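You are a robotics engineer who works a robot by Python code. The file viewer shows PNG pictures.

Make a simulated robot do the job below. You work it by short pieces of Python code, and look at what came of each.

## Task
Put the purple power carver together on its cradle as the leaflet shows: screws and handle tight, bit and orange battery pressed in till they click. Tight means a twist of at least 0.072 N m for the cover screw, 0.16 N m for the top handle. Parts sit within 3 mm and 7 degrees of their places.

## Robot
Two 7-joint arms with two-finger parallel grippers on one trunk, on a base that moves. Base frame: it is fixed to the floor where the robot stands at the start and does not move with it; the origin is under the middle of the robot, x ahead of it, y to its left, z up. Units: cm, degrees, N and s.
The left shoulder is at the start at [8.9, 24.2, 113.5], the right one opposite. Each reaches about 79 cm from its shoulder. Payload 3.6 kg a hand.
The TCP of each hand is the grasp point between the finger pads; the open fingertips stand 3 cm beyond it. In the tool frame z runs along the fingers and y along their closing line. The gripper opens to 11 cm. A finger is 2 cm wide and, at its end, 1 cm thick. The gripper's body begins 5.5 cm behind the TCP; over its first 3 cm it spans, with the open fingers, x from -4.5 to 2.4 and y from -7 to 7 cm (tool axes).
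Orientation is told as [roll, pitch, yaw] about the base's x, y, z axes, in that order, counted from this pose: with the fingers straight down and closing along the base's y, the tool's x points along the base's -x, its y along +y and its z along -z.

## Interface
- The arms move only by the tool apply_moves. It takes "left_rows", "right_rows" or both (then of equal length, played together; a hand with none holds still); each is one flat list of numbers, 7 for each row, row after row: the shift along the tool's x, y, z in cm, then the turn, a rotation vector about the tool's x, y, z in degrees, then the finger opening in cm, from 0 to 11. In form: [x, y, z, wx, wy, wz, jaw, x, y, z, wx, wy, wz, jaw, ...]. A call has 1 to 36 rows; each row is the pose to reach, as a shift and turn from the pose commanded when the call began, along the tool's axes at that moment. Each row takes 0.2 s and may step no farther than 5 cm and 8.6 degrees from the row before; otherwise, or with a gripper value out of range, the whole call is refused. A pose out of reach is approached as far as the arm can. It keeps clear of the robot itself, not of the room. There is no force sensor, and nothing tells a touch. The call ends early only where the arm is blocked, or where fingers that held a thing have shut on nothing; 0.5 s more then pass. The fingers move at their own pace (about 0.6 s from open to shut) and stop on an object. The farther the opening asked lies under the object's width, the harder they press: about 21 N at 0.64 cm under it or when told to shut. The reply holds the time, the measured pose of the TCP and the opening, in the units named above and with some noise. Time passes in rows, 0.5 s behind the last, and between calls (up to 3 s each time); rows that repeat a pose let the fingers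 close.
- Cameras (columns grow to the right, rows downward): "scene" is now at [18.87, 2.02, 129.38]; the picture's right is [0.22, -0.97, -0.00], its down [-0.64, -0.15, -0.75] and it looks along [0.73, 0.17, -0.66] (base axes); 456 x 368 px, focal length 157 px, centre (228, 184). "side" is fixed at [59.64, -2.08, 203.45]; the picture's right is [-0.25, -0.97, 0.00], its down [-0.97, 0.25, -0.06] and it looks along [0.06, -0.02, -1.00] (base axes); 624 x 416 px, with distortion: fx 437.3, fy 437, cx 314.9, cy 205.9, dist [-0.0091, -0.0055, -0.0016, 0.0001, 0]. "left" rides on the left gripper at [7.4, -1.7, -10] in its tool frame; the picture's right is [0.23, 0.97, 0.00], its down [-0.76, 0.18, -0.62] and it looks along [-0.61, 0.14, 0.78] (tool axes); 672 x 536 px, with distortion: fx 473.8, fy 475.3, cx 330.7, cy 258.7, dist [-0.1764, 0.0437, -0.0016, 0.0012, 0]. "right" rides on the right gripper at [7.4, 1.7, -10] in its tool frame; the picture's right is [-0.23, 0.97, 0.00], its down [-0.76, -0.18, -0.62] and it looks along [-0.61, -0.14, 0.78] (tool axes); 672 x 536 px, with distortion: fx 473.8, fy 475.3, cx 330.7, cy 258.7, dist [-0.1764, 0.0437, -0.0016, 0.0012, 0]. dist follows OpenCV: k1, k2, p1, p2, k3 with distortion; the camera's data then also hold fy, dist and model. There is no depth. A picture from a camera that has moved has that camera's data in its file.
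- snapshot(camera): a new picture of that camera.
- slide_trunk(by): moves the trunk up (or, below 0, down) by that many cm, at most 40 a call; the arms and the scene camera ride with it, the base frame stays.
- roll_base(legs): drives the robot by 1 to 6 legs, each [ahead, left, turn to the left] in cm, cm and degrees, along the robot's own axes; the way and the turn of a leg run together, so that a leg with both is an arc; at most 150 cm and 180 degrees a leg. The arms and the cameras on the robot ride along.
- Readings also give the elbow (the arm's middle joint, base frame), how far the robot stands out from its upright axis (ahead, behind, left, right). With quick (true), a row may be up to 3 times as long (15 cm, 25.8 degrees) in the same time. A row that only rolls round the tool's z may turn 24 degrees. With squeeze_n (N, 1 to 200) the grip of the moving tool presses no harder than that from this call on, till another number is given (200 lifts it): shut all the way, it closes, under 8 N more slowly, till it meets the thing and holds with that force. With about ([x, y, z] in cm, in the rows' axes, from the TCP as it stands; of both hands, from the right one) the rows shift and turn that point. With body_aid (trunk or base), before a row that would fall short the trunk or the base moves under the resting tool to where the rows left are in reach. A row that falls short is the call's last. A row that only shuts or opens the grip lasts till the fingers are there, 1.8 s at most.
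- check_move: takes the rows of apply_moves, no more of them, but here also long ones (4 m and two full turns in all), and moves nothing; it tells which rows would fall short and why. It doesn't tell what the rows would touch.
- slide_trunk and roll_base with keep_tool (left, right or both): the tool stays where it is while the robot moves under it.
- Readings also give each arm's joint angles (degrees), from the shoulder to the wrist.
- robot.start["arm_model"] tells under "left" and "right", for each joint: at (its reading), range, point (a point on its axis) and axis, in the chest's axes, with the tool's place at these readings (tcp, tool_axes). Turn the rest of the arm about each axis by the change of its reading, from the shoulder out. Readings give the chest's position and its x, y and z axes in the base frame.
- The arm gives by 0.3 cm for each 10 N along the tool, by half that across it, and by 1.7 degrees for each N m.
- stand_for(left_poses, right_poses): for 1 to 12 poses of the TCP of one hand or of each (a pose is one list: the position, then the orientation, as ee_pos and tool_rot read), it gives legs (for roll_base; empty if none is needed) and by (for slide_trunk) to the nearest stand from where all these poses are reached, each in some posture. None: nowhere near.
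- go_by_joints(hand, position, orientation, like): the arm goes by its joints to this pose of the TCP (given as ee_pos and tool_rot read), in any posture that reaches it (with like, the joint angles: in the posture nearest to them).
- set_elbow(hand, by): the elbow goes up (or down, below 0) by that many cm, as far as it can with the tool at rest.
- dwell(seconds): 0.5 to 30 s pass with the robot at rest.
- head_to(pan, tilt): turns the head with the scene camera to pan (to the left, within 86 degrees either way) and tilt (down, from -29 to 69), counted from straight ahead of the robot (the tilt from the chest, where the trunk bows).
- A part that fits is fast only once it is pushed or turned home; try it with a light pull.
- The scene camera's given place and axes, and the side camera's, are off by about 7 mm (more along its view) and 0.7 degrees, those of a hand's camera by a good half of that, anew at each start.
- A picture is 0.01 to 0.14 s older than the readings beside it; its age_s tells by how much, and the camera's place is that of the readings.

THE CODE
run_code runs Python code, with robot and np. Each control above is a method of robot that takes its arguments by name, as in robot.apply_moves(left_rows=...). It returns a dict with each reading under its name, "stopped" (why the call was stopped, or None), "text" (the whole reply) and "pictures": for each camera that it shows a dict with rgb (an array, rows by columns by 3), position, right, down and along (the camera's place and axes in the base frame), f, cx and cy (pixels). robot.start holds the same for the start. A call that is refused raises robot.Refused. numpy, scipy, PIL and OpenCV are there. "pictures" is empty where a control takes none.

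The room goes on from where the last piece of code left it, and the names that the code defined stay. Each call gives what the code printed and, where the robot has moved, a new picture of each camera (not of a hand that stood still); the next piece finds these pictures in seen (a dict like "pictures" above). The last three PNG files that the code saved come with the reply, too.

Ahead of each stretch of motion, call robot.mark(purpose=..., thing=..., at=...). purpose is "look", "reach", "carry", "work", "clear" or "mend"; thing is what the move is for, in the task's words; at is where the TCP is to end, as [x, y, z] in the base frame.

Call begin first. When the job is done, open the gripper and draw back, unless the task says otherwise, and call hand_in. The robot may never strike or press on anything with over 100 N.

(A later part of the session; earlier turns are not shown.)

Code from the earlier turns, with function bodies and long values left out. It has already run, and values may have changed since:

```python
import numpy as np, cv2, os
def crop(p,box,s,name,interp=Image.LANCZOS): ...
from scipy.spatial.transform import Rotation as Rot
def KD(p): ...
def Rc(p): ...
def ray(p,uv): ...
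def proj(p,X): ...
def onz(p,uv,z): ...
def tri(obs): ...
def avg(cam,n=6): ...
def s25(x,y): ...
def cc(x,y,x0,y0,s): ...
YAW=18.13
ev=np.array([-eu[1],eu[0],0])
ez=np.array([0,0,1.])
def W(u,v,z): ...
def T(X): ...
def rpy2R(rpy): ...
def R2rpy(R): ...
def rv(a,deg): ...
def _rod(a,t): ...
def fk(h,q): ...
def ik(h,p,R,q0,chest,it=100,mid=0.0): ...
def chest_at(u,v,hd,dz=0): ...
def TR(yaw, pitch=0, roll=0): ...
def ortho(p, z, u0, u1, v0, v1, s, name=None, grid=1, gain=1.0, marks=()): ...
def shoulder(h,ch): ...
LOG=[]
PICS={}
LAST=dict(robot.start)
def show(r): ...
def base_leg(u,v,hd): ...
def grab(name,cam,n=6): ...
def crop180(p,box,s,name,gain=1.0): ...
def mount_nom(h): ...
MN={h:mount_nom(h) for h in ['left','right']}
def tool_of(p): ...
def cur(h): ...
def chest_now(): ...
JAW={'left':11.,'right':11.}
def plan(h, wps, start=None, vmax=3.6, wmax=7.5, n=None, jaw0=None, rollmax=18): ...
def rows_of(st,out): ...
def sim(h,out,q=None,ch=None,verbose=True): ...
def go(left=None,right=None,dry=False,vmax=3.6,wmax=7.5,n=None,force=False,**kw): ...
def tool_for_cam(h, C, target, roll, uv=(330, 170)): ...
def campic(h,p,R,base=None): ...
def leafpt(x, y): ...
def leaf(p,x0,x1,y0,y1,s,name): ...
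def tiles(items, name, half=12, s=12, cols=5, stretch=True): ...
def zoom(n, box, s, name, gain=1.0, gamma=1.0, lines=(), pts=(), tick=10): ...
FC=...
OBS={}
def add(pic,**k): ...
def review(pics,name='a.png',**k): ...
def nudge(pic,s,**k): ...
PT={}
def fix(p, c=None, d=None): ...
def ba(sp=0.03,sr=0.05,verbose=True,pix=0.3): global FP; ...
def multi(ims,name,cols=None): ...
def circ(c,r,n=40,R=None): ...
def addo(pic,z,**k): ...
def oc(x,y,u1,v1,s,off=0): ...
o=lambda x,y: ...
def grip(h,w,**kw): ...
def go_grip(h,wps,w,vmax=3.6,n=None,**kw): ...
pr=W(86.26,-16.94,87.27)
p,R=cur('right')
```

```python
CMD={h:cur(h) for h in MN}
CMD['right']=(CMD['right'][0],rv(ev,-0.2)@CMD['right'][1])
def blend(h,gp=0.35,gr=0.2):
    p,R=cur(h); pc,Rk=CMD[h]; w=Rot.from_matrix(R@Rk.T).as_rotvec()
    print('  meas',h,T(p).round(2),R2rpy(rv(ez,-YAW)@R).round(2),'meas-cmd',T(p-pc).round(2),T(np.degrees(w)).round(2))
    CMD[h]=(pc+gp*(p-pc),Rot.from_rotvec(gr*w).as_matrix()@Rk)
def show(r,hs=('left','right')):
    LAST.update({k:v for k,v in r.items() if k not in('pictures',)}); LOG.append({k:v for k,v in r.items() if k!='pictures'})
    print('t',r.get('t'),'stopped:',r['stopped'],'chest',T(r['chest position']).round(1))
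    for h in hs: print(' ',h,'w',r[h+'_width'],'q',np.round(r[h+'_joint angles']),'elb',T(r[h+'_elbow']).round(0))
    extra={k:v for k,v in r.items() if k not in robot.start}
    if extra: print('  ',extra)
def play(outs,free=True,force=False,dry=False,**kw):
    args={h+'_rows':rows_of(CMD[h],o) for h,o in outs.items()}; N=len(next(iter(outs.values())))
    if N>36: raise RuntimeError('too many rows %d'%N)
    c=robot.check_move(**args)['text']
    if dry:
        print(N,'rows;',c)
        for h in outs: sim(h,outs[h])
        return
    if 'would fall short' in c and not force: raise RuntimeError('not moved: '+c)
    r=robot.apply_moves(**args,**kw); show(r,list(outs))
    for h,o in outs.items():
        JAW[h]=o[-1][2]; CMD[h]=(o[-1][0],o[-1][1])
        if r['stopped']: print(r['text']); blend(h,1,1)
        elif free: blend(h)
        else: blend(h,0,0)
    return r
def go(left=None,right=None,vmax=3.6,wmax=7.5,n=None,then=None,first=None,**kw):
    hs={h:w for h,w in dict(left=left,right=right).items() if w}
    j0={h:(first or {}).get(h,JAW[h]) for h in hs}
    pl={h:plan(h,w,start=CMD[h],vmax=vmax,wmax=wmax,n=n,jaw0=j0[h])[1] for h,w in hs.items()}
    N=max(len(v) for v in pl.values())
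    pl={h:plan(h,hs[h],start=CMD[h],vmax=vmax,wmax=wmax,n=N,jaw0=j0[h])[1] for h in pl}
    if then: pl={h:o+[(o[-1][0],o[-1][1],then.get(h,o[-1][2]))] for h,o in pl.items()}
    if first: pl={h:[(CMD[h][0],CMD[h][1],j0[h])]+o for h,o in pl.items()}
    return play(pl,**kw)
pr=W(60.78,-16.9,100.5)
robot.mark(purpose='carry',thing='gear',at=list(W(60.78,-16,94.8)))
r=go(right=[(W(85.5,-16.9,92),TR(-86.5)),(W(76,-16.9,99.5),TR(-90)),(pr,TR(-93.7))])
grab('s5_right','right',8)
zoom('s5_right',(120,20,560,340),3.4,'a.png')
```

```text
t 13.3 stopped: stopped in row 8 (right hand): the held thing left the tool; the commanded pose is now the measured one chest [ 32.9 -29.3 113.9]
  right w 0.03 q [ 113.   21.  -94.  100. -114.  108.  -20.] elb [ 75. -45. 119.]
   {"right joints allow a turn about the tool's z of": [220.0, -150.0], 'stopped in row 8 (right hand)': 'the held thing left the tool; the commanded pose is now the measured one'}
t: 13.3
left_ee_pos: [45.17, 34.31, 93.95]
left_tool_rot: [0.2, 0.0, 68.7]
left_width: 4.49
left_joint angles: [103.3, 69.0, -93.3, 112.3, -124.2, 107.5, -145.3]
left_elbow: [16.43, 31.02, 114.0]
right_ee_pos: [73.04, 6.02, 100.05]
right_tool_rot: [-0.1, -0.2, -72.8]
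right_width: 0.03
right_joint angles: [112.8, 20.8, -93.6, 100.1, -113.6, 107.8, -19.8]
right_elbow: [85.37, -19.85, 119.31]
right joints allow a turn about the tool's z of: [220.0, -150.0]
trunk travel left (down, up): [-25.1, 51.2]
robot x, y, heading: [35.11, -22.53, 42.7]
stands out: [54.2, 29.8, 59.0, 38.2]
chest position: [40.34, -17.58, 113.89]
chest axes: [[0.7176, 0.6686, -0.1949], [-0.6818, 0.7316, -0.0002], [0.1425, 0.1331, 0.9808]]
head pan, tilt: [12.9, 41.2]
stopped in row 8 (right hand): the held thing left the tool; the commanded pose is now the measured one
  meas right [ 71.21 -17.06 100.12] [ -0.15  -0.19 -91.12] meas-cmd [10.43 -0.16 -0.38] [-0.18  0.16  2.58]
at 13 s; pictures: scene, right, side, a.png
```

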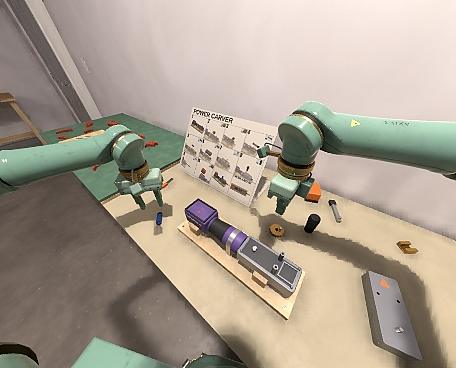

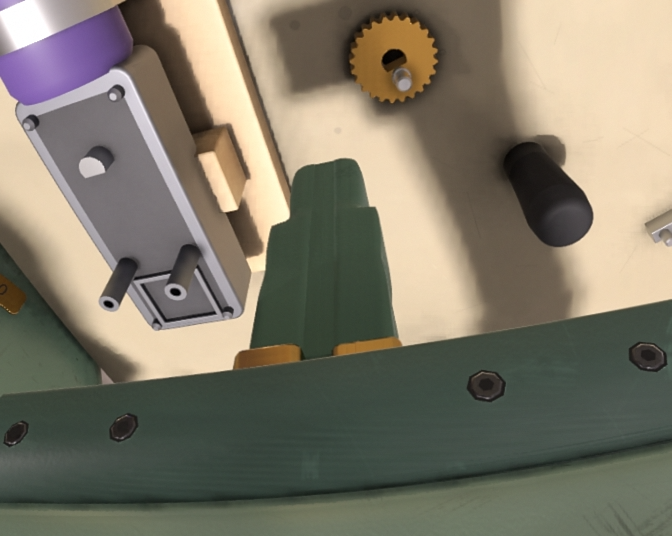

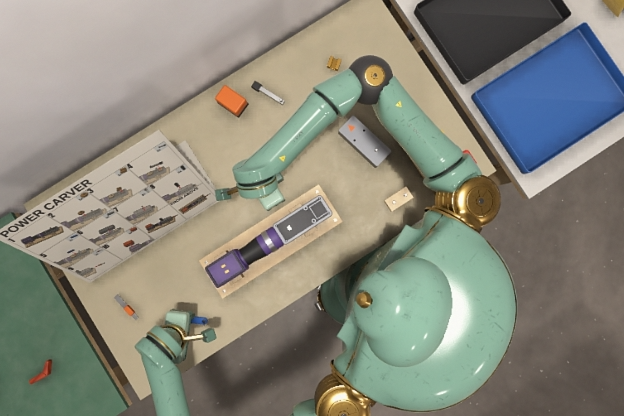

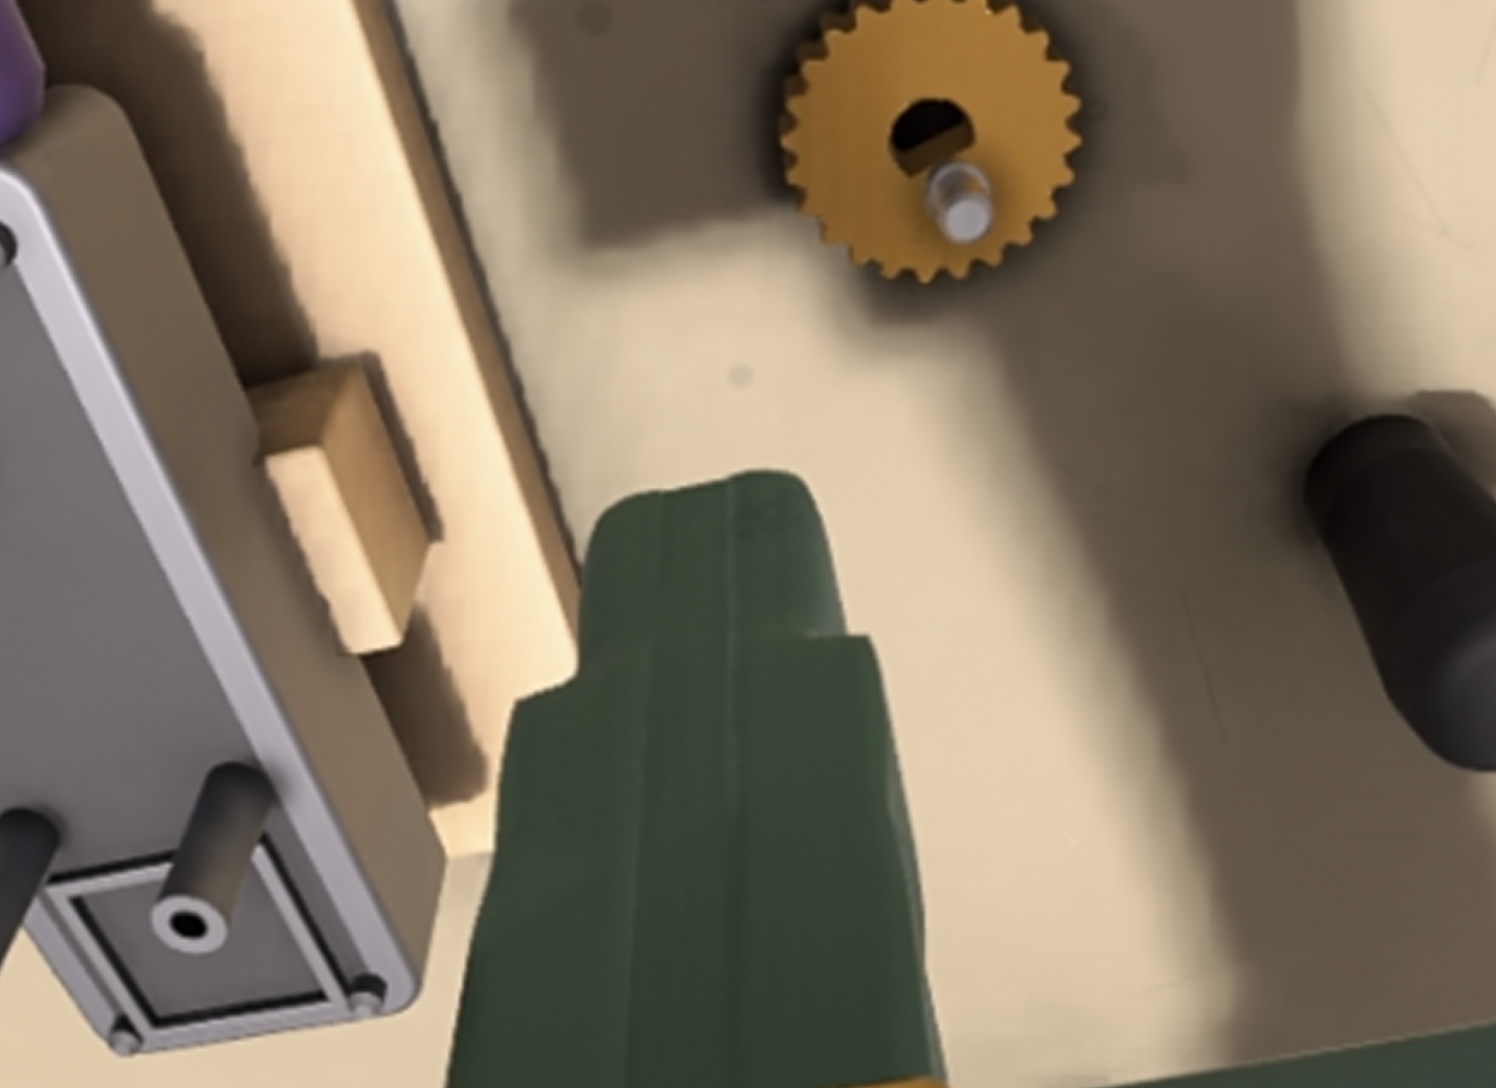

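```python
def blob(pic,uv,r=5,dark=True):
    g=np.asarray(PICS[pic]['rgb'],np.float32).mean(2); g=cv2.GaussianBlur(g,(0,0),r*0.45)-cv2.GaussianBlur(g,(0,0),r*0.9)
    if not dark: g=-g
    x,y=int(round(uv[0])),int(round(uv[1])); k=4; sub=g[y-k:y+k+1,x-k:x+k+1]; j,i=np.unravel_index(sub.argmin(),sub.shape); x+=i-k;y+=j-k
    dx=0.5*(g[y,x-1]-g[y,x+1])/(g[y,x-1]-2*g[y,x]+g[y,x+1]); dy=0.5*(g[y-1,x]-g[y+1,x])/(g[y-1,x]-2*g[y,x]+g[y+1,x])
    return np.array([x+dx,y+dy])
multi([ortho(fix(n),83.9,68,80,-21,-9,60,gain=g,grid=2) for n,g in [('s1_right',1),('s3_right',1),('s4_right',1),('s5_right',1.1)]],'a.png',2)
zoom('s5_right',(0,50,260,340),5.5,'b.png',pts=[PT[k] for k in ['bossF','bossN','pinFL','pinNL']])
```

```text
at 13 s; pictures: a.png, b.png
```

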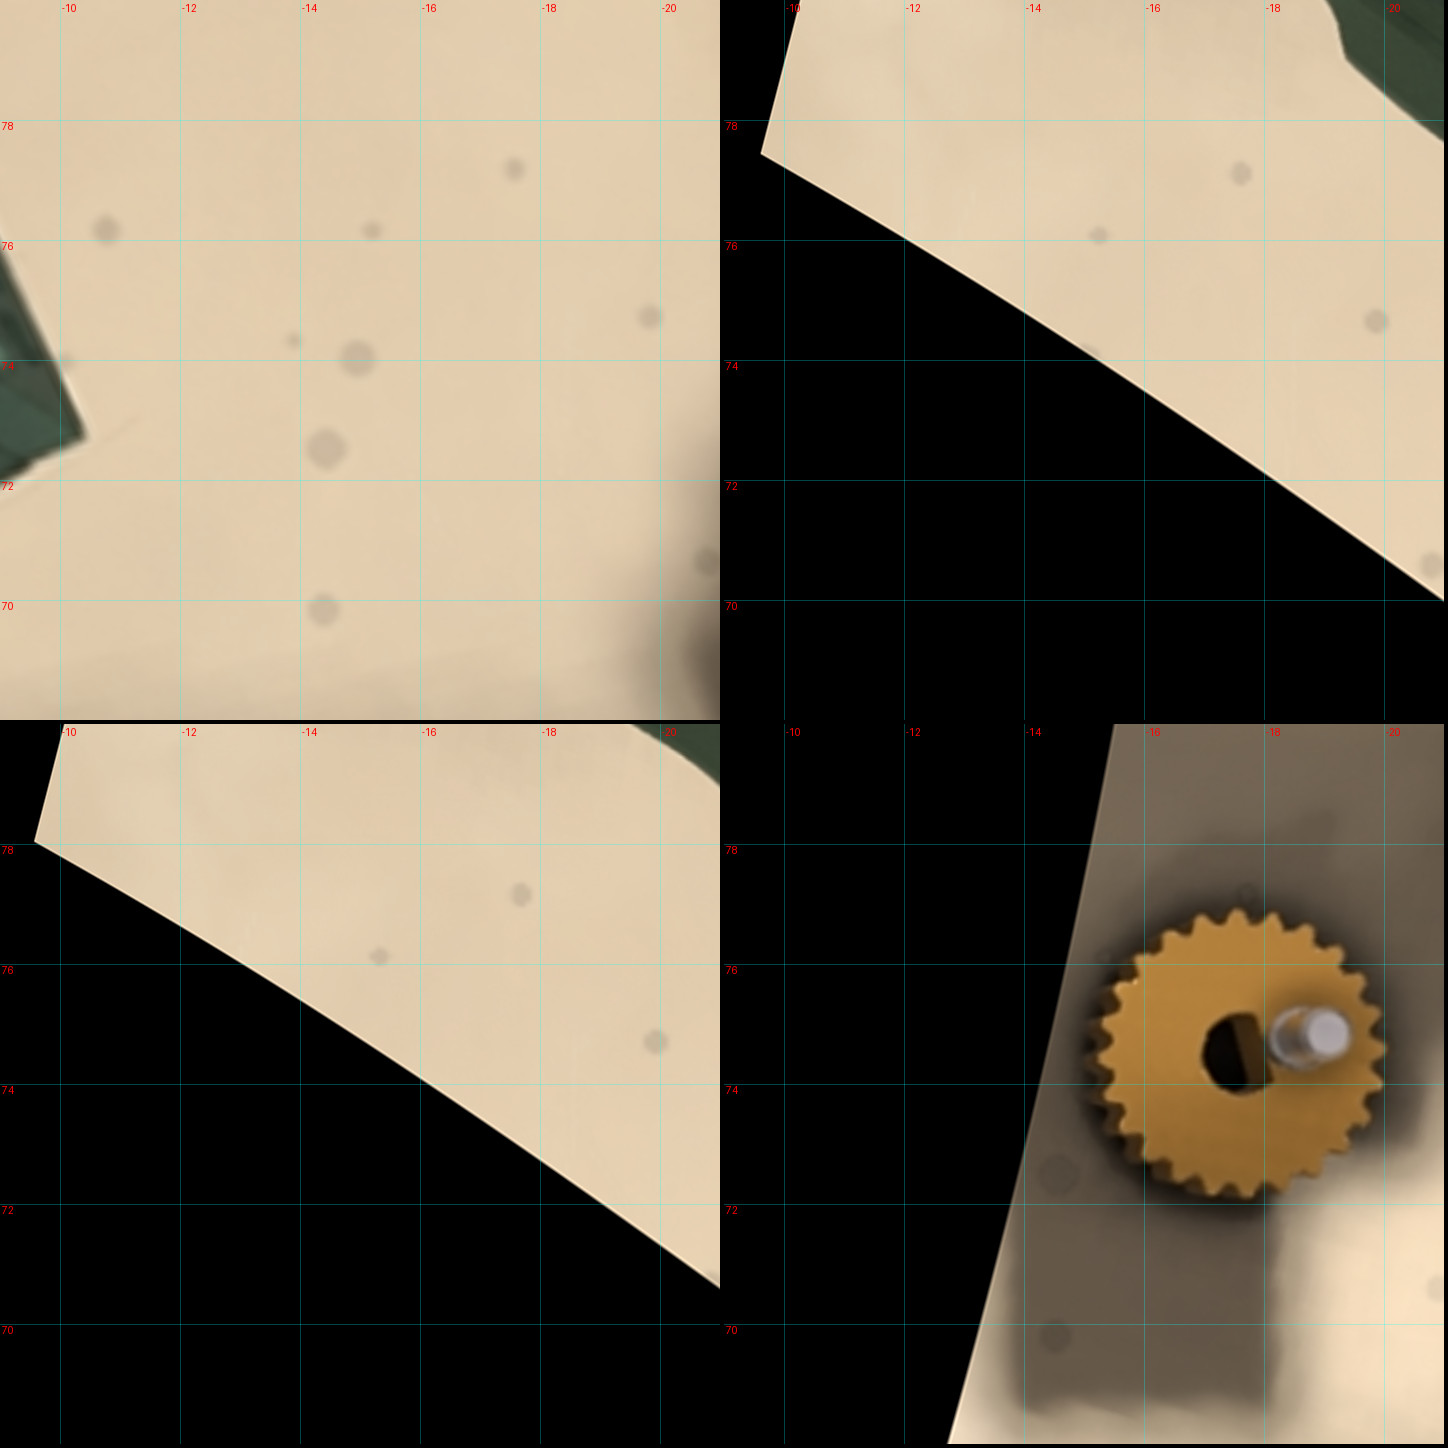

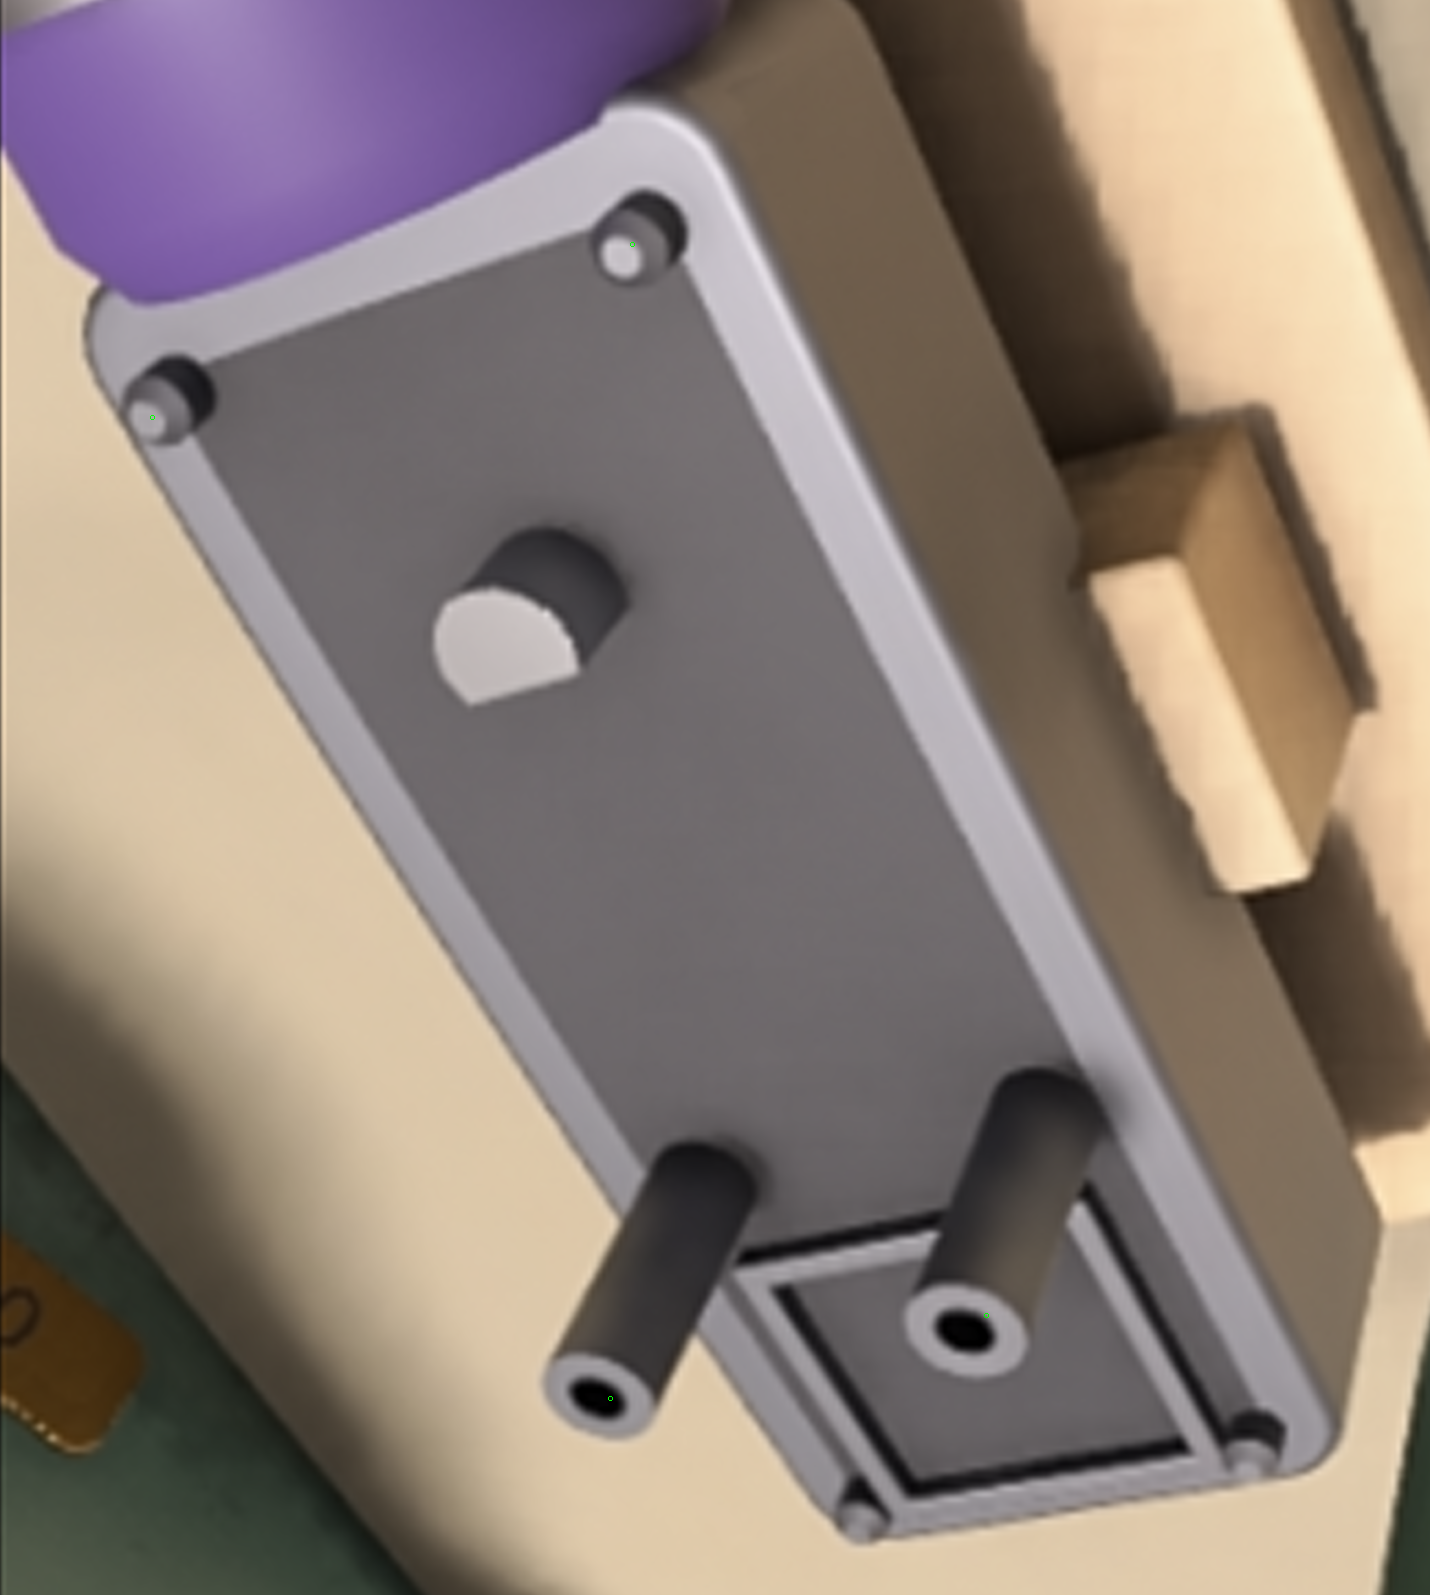

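```python
spots=dict(sp1=(77.17,-17.6),sp2=(76.12,-15.25),sp3=(74.7,-19.87),sp4=(72.5,-14.5),sp5=(69.82,-14.46),sp6=(70.62,-20.83))
for pic,ks in dict(s1_right='123456',s3_right='123',s4_right='123',s5_right='456').items():
    for k in ks:
        q=fix(pic); X=W(*spots['sp'+k],83.9); r_=(0.3 if k in '45' else 0.2)*474/((X-q['position'])@q['along'])
        OBS[(pic,'sp'+k)]=blob(pic,proj(q,X),max(r_*1.2,2.5))
z=lambda x,y:cc(x,y,0,50,5.5)
add('s5_right',bossF=z(966,1331),bossN=z(598,1397),pinFL=z(621,257),pinNL=z(148,419),pinFR=z(1248,1462),pinNR=z(858,1526),postN=z(471,707),postF=z(581,674),pkNR=z(905,1501),pkFR=z(1196,1452),pkNL=z(771,1288))
z=lambda x,y:cc(x,y,20,0,7)
add('s1_left',pinFR=z(120,61),pkFL=z(361,153))
z=lambda x,y:cc(x,y-774,410,250,7)
add('s0_right',pinNR=z(316,1166),pkNR=z(333,1192),pkNL=z(559,1099),pkFL=z(631,1253),pkFR=z(418,1334))
review(['s5_right','s4_right','s0_right'],'a.png',half=9,s=12,cols=7)
ba(sp=0.02,sr=0.03)
```

```text
cost 90.6251704879389 n 118 finger [0.969 3.006 0.111] [0.006 0.049 0.01 ]
left [-0.106  0.409 -0.298 -0.243 -0.404 -0.36 ] [0.017 0.036 0.051 0.061 0.048 0.062]
right [-0.047 -0.152  0.008 -0.447  0.173 -0.302] [0.021 0.037 0.052 0.077 0.064 0.052]
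side [0.069 0.02  0.87  0.066 0.064 0.362] [0.386 0.361 0.152 0.177 0.189 0.072]
big {('s0_left', 'Af'): array([0.2, 0.8]), ('s3_right', 'Bn'): array([1.4, 0.1]), ('s3_left', 'Bf'): array([-0.1, -0.8])}
batNL [ 94.1  -20.2   84.03] [0.05 0.03 0.1 ]
bayFL [63.73  6.86 93.74] [0.06 0.05 0.13]
bayFR [63.59 -1.18 93.9 ] [0.07 0.04 0.13]
bossF [ 62.57 -22.07  94.47] [0.02 0.04 0.07]
bossN [ 58.87 -22.06  94.45] [0.03 0.04 0.07]
cNL [54.87  9.35 85.63] [0.04 0.05 0.14]
cNR [ 54.69 -28.57  85.67] [0.09 0.05 0.15]
covL [ 71.2  -42.93  87.3 ] [0.16 0.11 0.39]
covR [ 72.1  -46.57  87.19] [0.15 0.12 0.33]
csNL [56.34  7.85 85.73] [0.05 0.05 0.14]
csNR [ 56.17 -27.13  85.83] [0.09 0.05 0.15]
gc [ 86.26 -16.94  85.16] [0.02 0.03 0.07]
goldF [61.61  2.83 93.43] [0.05 0.04 0.11]
goldN [59.99  2.83 93.47] [0.05 0.04 0.11]
gpin [ 86.38 -17.78  86.63] [0.02 0.03 0.07]
gt0 [ 88.53 -17.05  85.25] [0.03 0.03 0.09]
gt2 [ 88.15 -18.23  85.17] [0.03 0.04 0.09]
gt8 [ 84.99 -18.8   85.18] [0.02 0.04 0.08]
gt9 [ 84.52 -18.42  85.17] [0.02 0.04 0.08]
lh1 [52.51 16.84 84.73] [0.03 0.04 0.13]
lh2 [54.91 19.82 84.64] [0.03 0.07 0.15]
link [53.71 18.34 84.65] [0.03 0.05 0.14]
lstand [96.76 -4.65 84.32] [0.09 0.07 0.17]
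pinFL [ 62.99 -13.55  92.06] [0.02 0.02 0.07]
pinFR [ 62.95 -26.37  92.01] [0.02 0.05 0.08]
pinNL [ 58.52 -13.53  92.06] [0.03 0.03 0.07]
pinNR [ 58.41 -26.41  91.93] [0.03 0.04 0.08]
pkFL [ 62.26 -23.22  91.91] [0.09 0.03 0.14]
pkFR [ 62.35 -26.33  91.78] [0.03 0.04 0.08]
pkNL [ 59.08 -23.22  91.81] [0.03 0.04 0.08]
pkNR [ 59.01 -26.32  91.81] [0.03 0.04 0.08]
rhFL [ 99.27 -27.74  85.3 ] [0.06 0.04 0.09]
rhFR [100.08 -29.46  85.35] [0.06 0.04 0.09]
rpin [ 91.46 -32.42  86.17] [0.04 0.04 0.08]
scr1 [ 51.63 -42.87  86.36] [0.1  0.07 0.15]
scr2 [ 51.54 -46.41  86.42] [0.1  0.08 0.15]
sp1 [ 77.15 -17.58  83.99] [0.02 0.03 0.07]
sp2 [ 76.12 -15.22  84.  ] [0.03 0.03 0.07]
sp3 [ 74.68 -19.84  83.98] [0.02 0.03 0.06]
sp4 [ 72.45 -14.43  83.99] [0.02 0.03 0.11]
sp5 [ 69.74 -14.5   84.24] [0.02 0.02 0.1 ]
sp6 [ 70.61 -20.82  84.05] [0.02 0.03 0.09]
s0_left [-0.009  0.003  0.002 -0.008 -0.02  -0.006]
s0_right [ 0.004 -0.001  0.001  0.001  0.008 -0.001]
s1_left [ 0.004 -0.002 -0.007  0.004  0.013  0.007]
s1_right [-0.001 -0.012 -0.005  0.012 -0.005  0.009]
s2_right [-0.001  0.034  0.011 -0.03   0.003 -0.019]
s3_left [-0.001 -0.004  0.     0.004 -0.002  0.001]
s3_right [ 0.006  0.001  0.017 -0.001  0.013 -0.006]
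s4_right [-0.029 -0.02  -0.022  0.011 -0.024  0.006]
s5_right [ 0.007 -0.013 -0.013  0.01   0.001  0.012]
at 13 s; pictures: a.png
```

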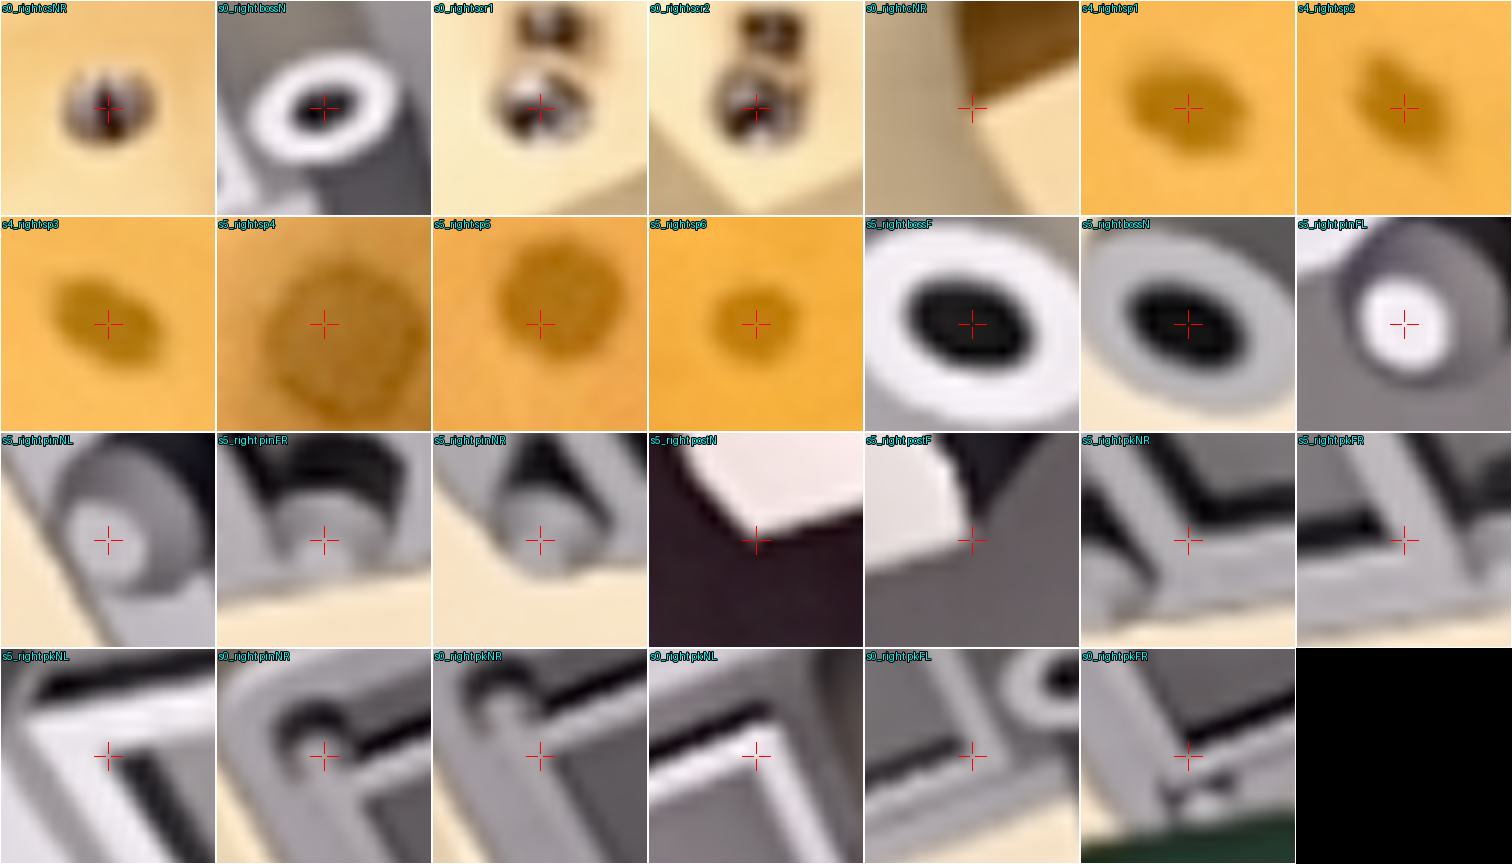

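```python
nudge('s5_right',12,sp4=(20,20),sp5=(22,-24))
ims=[]
for n,cx in [('s1_right',(140,540)),('s2_right',(195,475)),('s4_right',(230,435)),('s5_right',(300,350))]:
    for c,y in zip(cx,(0,1)):
        y0=int(215-(c-60)*0.2)-15
        ims.append(zoom(n,(c-55,y0,c+55,y0+85),7,None,gamma=0.55)); print(n,(c-55,y0),PICS[n]['read']['right_width'])
multi(ims[:4],'a.png',2);multi(ims[4:],'b.png',2)
```

```text
s1_right (85, 184) 10.98
s1_right (485, 104) 10.98
s2_right (140, 173) 6.87
s2_right (420, 117) 6.87
s4_right (175, 166) 4.46
s4_right (380, 125) 4.46
s5_right (245, 152) 0.03
s5_right (295, 142) 0.03
at 13 s; pictures: a.png, b.png
```

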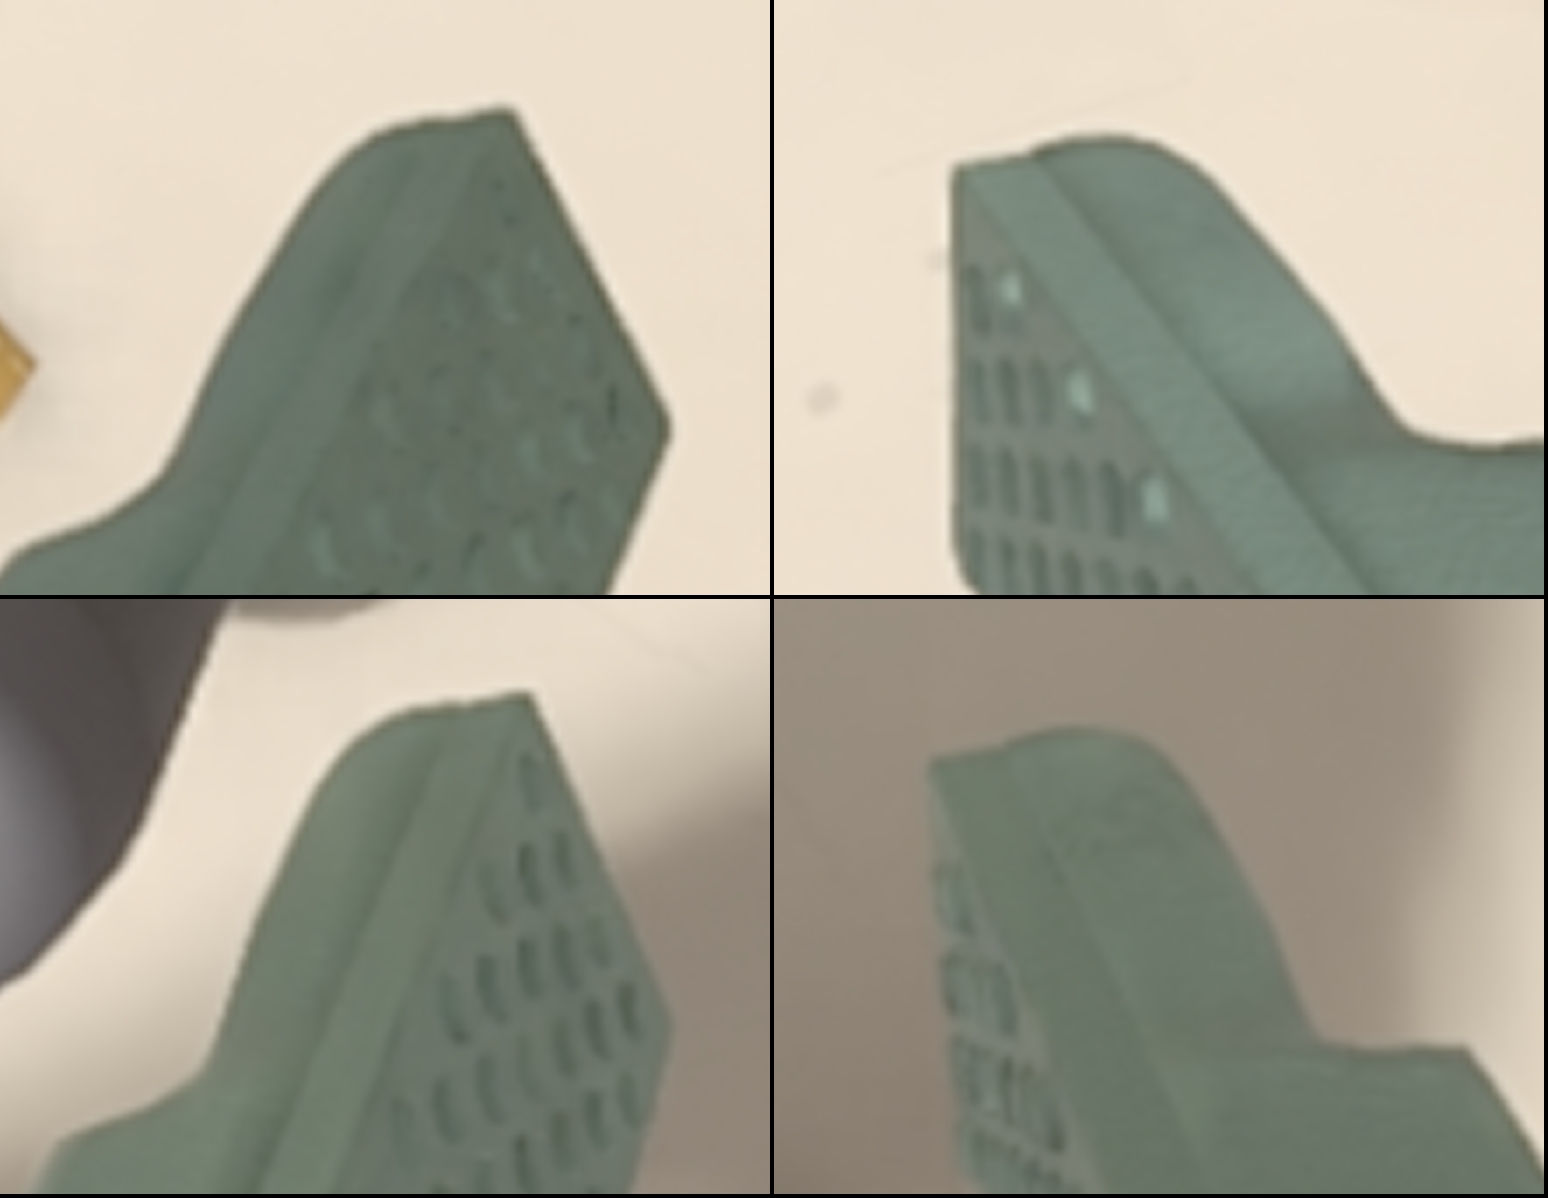

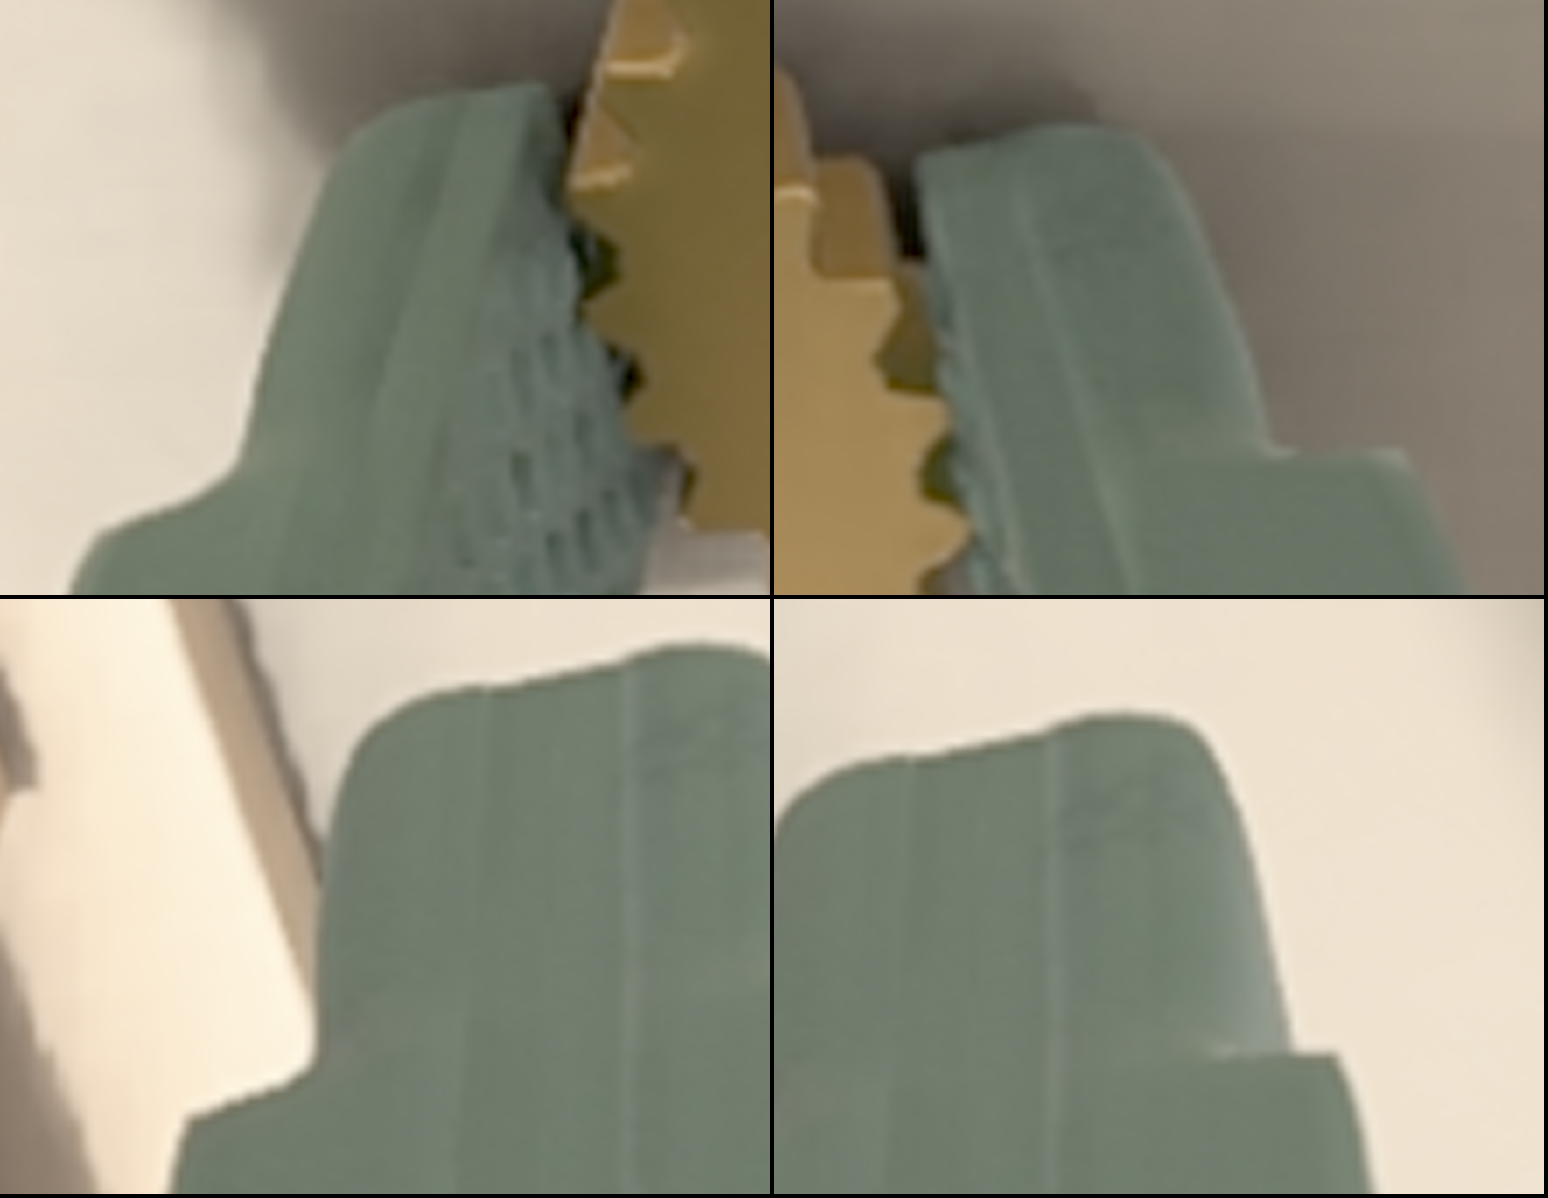

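```python
def intool(n,uv,z=None,x=None,y=None,usepd=False):
    p=PICS[n]; q=fix(p); t,R=tool_of(p); o=R.T@(q['position']-t); d=R.T@ray(q,uv)
    i,val=(2,z) if z is not None else (0,x) if x is not None else (1,y)
    return o+d*(val-o[i])/d[i]
E={'s1_right':[cc(452,119,85,184,7),cc(1030-774,153,485,104,7),cc(513,104,85,184,7),cc(951-774,166,485,104,7)],
's2_right':[cc(462,703-599,140,173,7),cc(1003-774,745-599,420,117,7),cc(530,690-599,140,173,7),cc(926-774,759-599,420,117,7)],
's4_right':[cc(470,93,175,166,7),cc(998-774,140,380,125,7),cc(545,80,175,166,7),cc(915-774,156,380,125,7)],
's5_right':[cc(485,687-599,245,152,7),cc(626,660-599,245,152,7)]}
for n,l in E.items():
    X=[intool(n,uv,z=3) for uv in l]; print(n,PICS[n]['read']['right_width'],X[0],X[1],(X[1]-X[0])[1].round(3),(X[-1]-X[-2])[1].round(3))
for n in ['s3_right','s0_left','s3_left']:
    X=[intool(n,FC[(n,k)],z=3) for k in ['An','Bn']]; print(n,PICS[n]['read'][n[3:]+'_width'],X,(X[1]-X[0])[1])
# brass blocks near the finger roots
ims=[zoom(n,b,7,None) for n,b in [('s1_right',(0,360,80,400)),('s2_right',(65,355,145,395)),('s3_right',(75,355,155,395)),('s4_right',(115,350,195,390)),('s5_right',(230,335,310,375)),('s1_right',(610,275,672,315)),('s2_right',(528,292,608,332)),('s3_right',(512,295,592,335)),('s4_right',(460,303,540,343)),('s5_right',(326,325,406,365))]]
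multi([ims[i] for i in [0,5,1,6,2,7,3,8,4,9]],'a.png',2)
```

```text
s1_right 10.98 [ 0.966 -5.928  3.   ] [0.959 5.966 3.   ] 11.894 11.223
s2_right 6.87 [ 0.977 -3.887  3.   ] [0.97  3.884 3.   ] 7.771 7.11
s4_right 4.46 [ 0.998 -2.652  3.   ] [0.986 2.661 3.   ] 5.313 4.606
s5_right 0.03 [ 0.979 -0.332  3.   ] [0.971 0.294 3.   ] 0.626 0.626
s3_right 6.31 [array([ 0.976, -3.254,  3.   ]), array([0.984, 3.225, 3.   ])] 6.478924870066554
s0_left 11.02 [array([ 0.96 , -5.623,  3.   ]), array([0.971, 5.618, 3.   ])] 11.240877265697932
s3_left 4.49 [array([ 0.99 , -2.348,  3.   ]), array([0.971, 2.347, 3.   ])] 4.695030337419842
at 13 s; pictures: a.png
```

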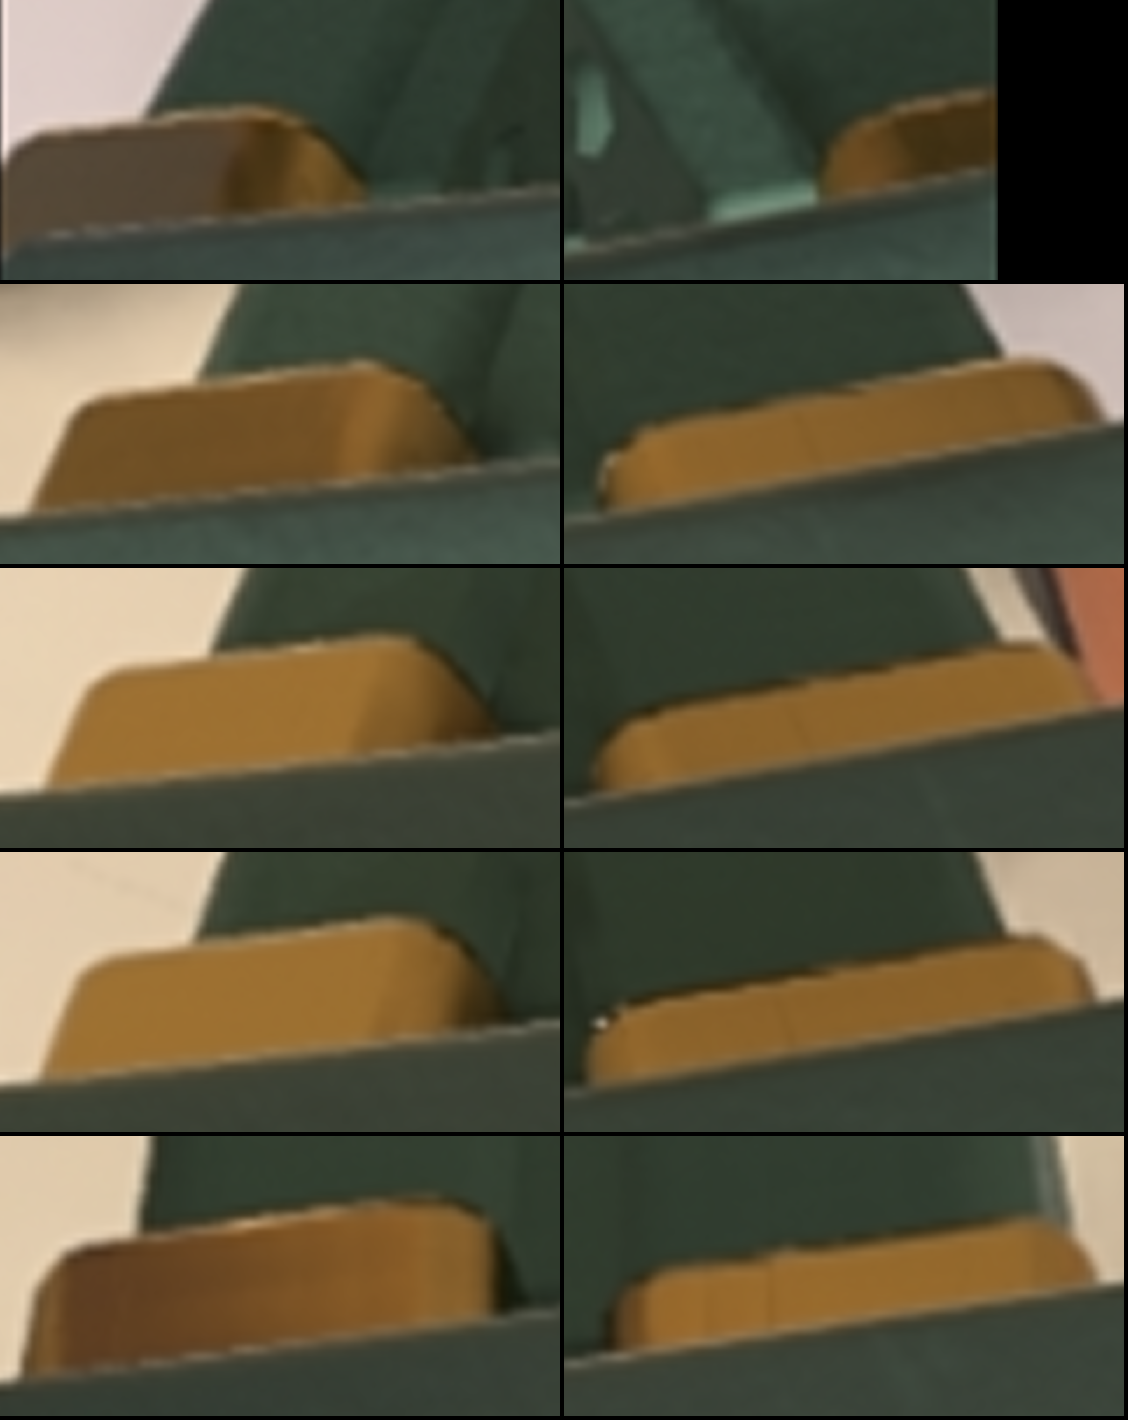

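```python
ba(sp=0.02,sr=0.03,verbose=['sp1','sp5','bossF','bossN'])
multi([ortho(fix('s5_right'),85.17,71,77.5,-20.5,-14,120,gain=1.2),ortho(fix('s5_right'),92.5,59,62.5,-17.7,-14.2,200)],'a.png')
multi([ortho(fix(n),92.5,59,62.5,-17.7,-14.2,200) for n in ['s0_left','s1_left']],'b.png')
```

```text
cost 87.40229821945067 n 118 finger [0.968 3.006 0.108] [0.006 0.049 0.01 ]
left [-0.106  0.408 -0.29  -0.238 -0.407 -0.347] [0.017 0.036 0.052 0.061 0.048 0.062]
right [-0.035 -0.153  0.022 -0.444  0.138 -0.343] [0.021 0.037 0.052 0.077 0.064 0.051]
side [0.069 0.041 0.857 0.076 0.068 0.363] [0.385 0.362 0.152 0.177 0.189 0.073]
big {('s0_left', 'Af'): array([0.2, 0.9]), ('s3_right', 'Bn'): array([1.3, 0.2]), ('s3_left', 'Bf'): array([-0.1, -0.8])}
bossF [ 62.56 -22.07  94.46] [0.02 0.04 0.07]
bossN [ 58.85 -22.07  94.44] [0.03 0.04 0.07]
sp1 [ 77.15 -17.6   83.99] [0.02 0.03 0.07]
sp5 [ 69.81 -14.45  84.04] [0.02 0.02 0.1 ]
at 13 s; pictures: a.png, b.png
```

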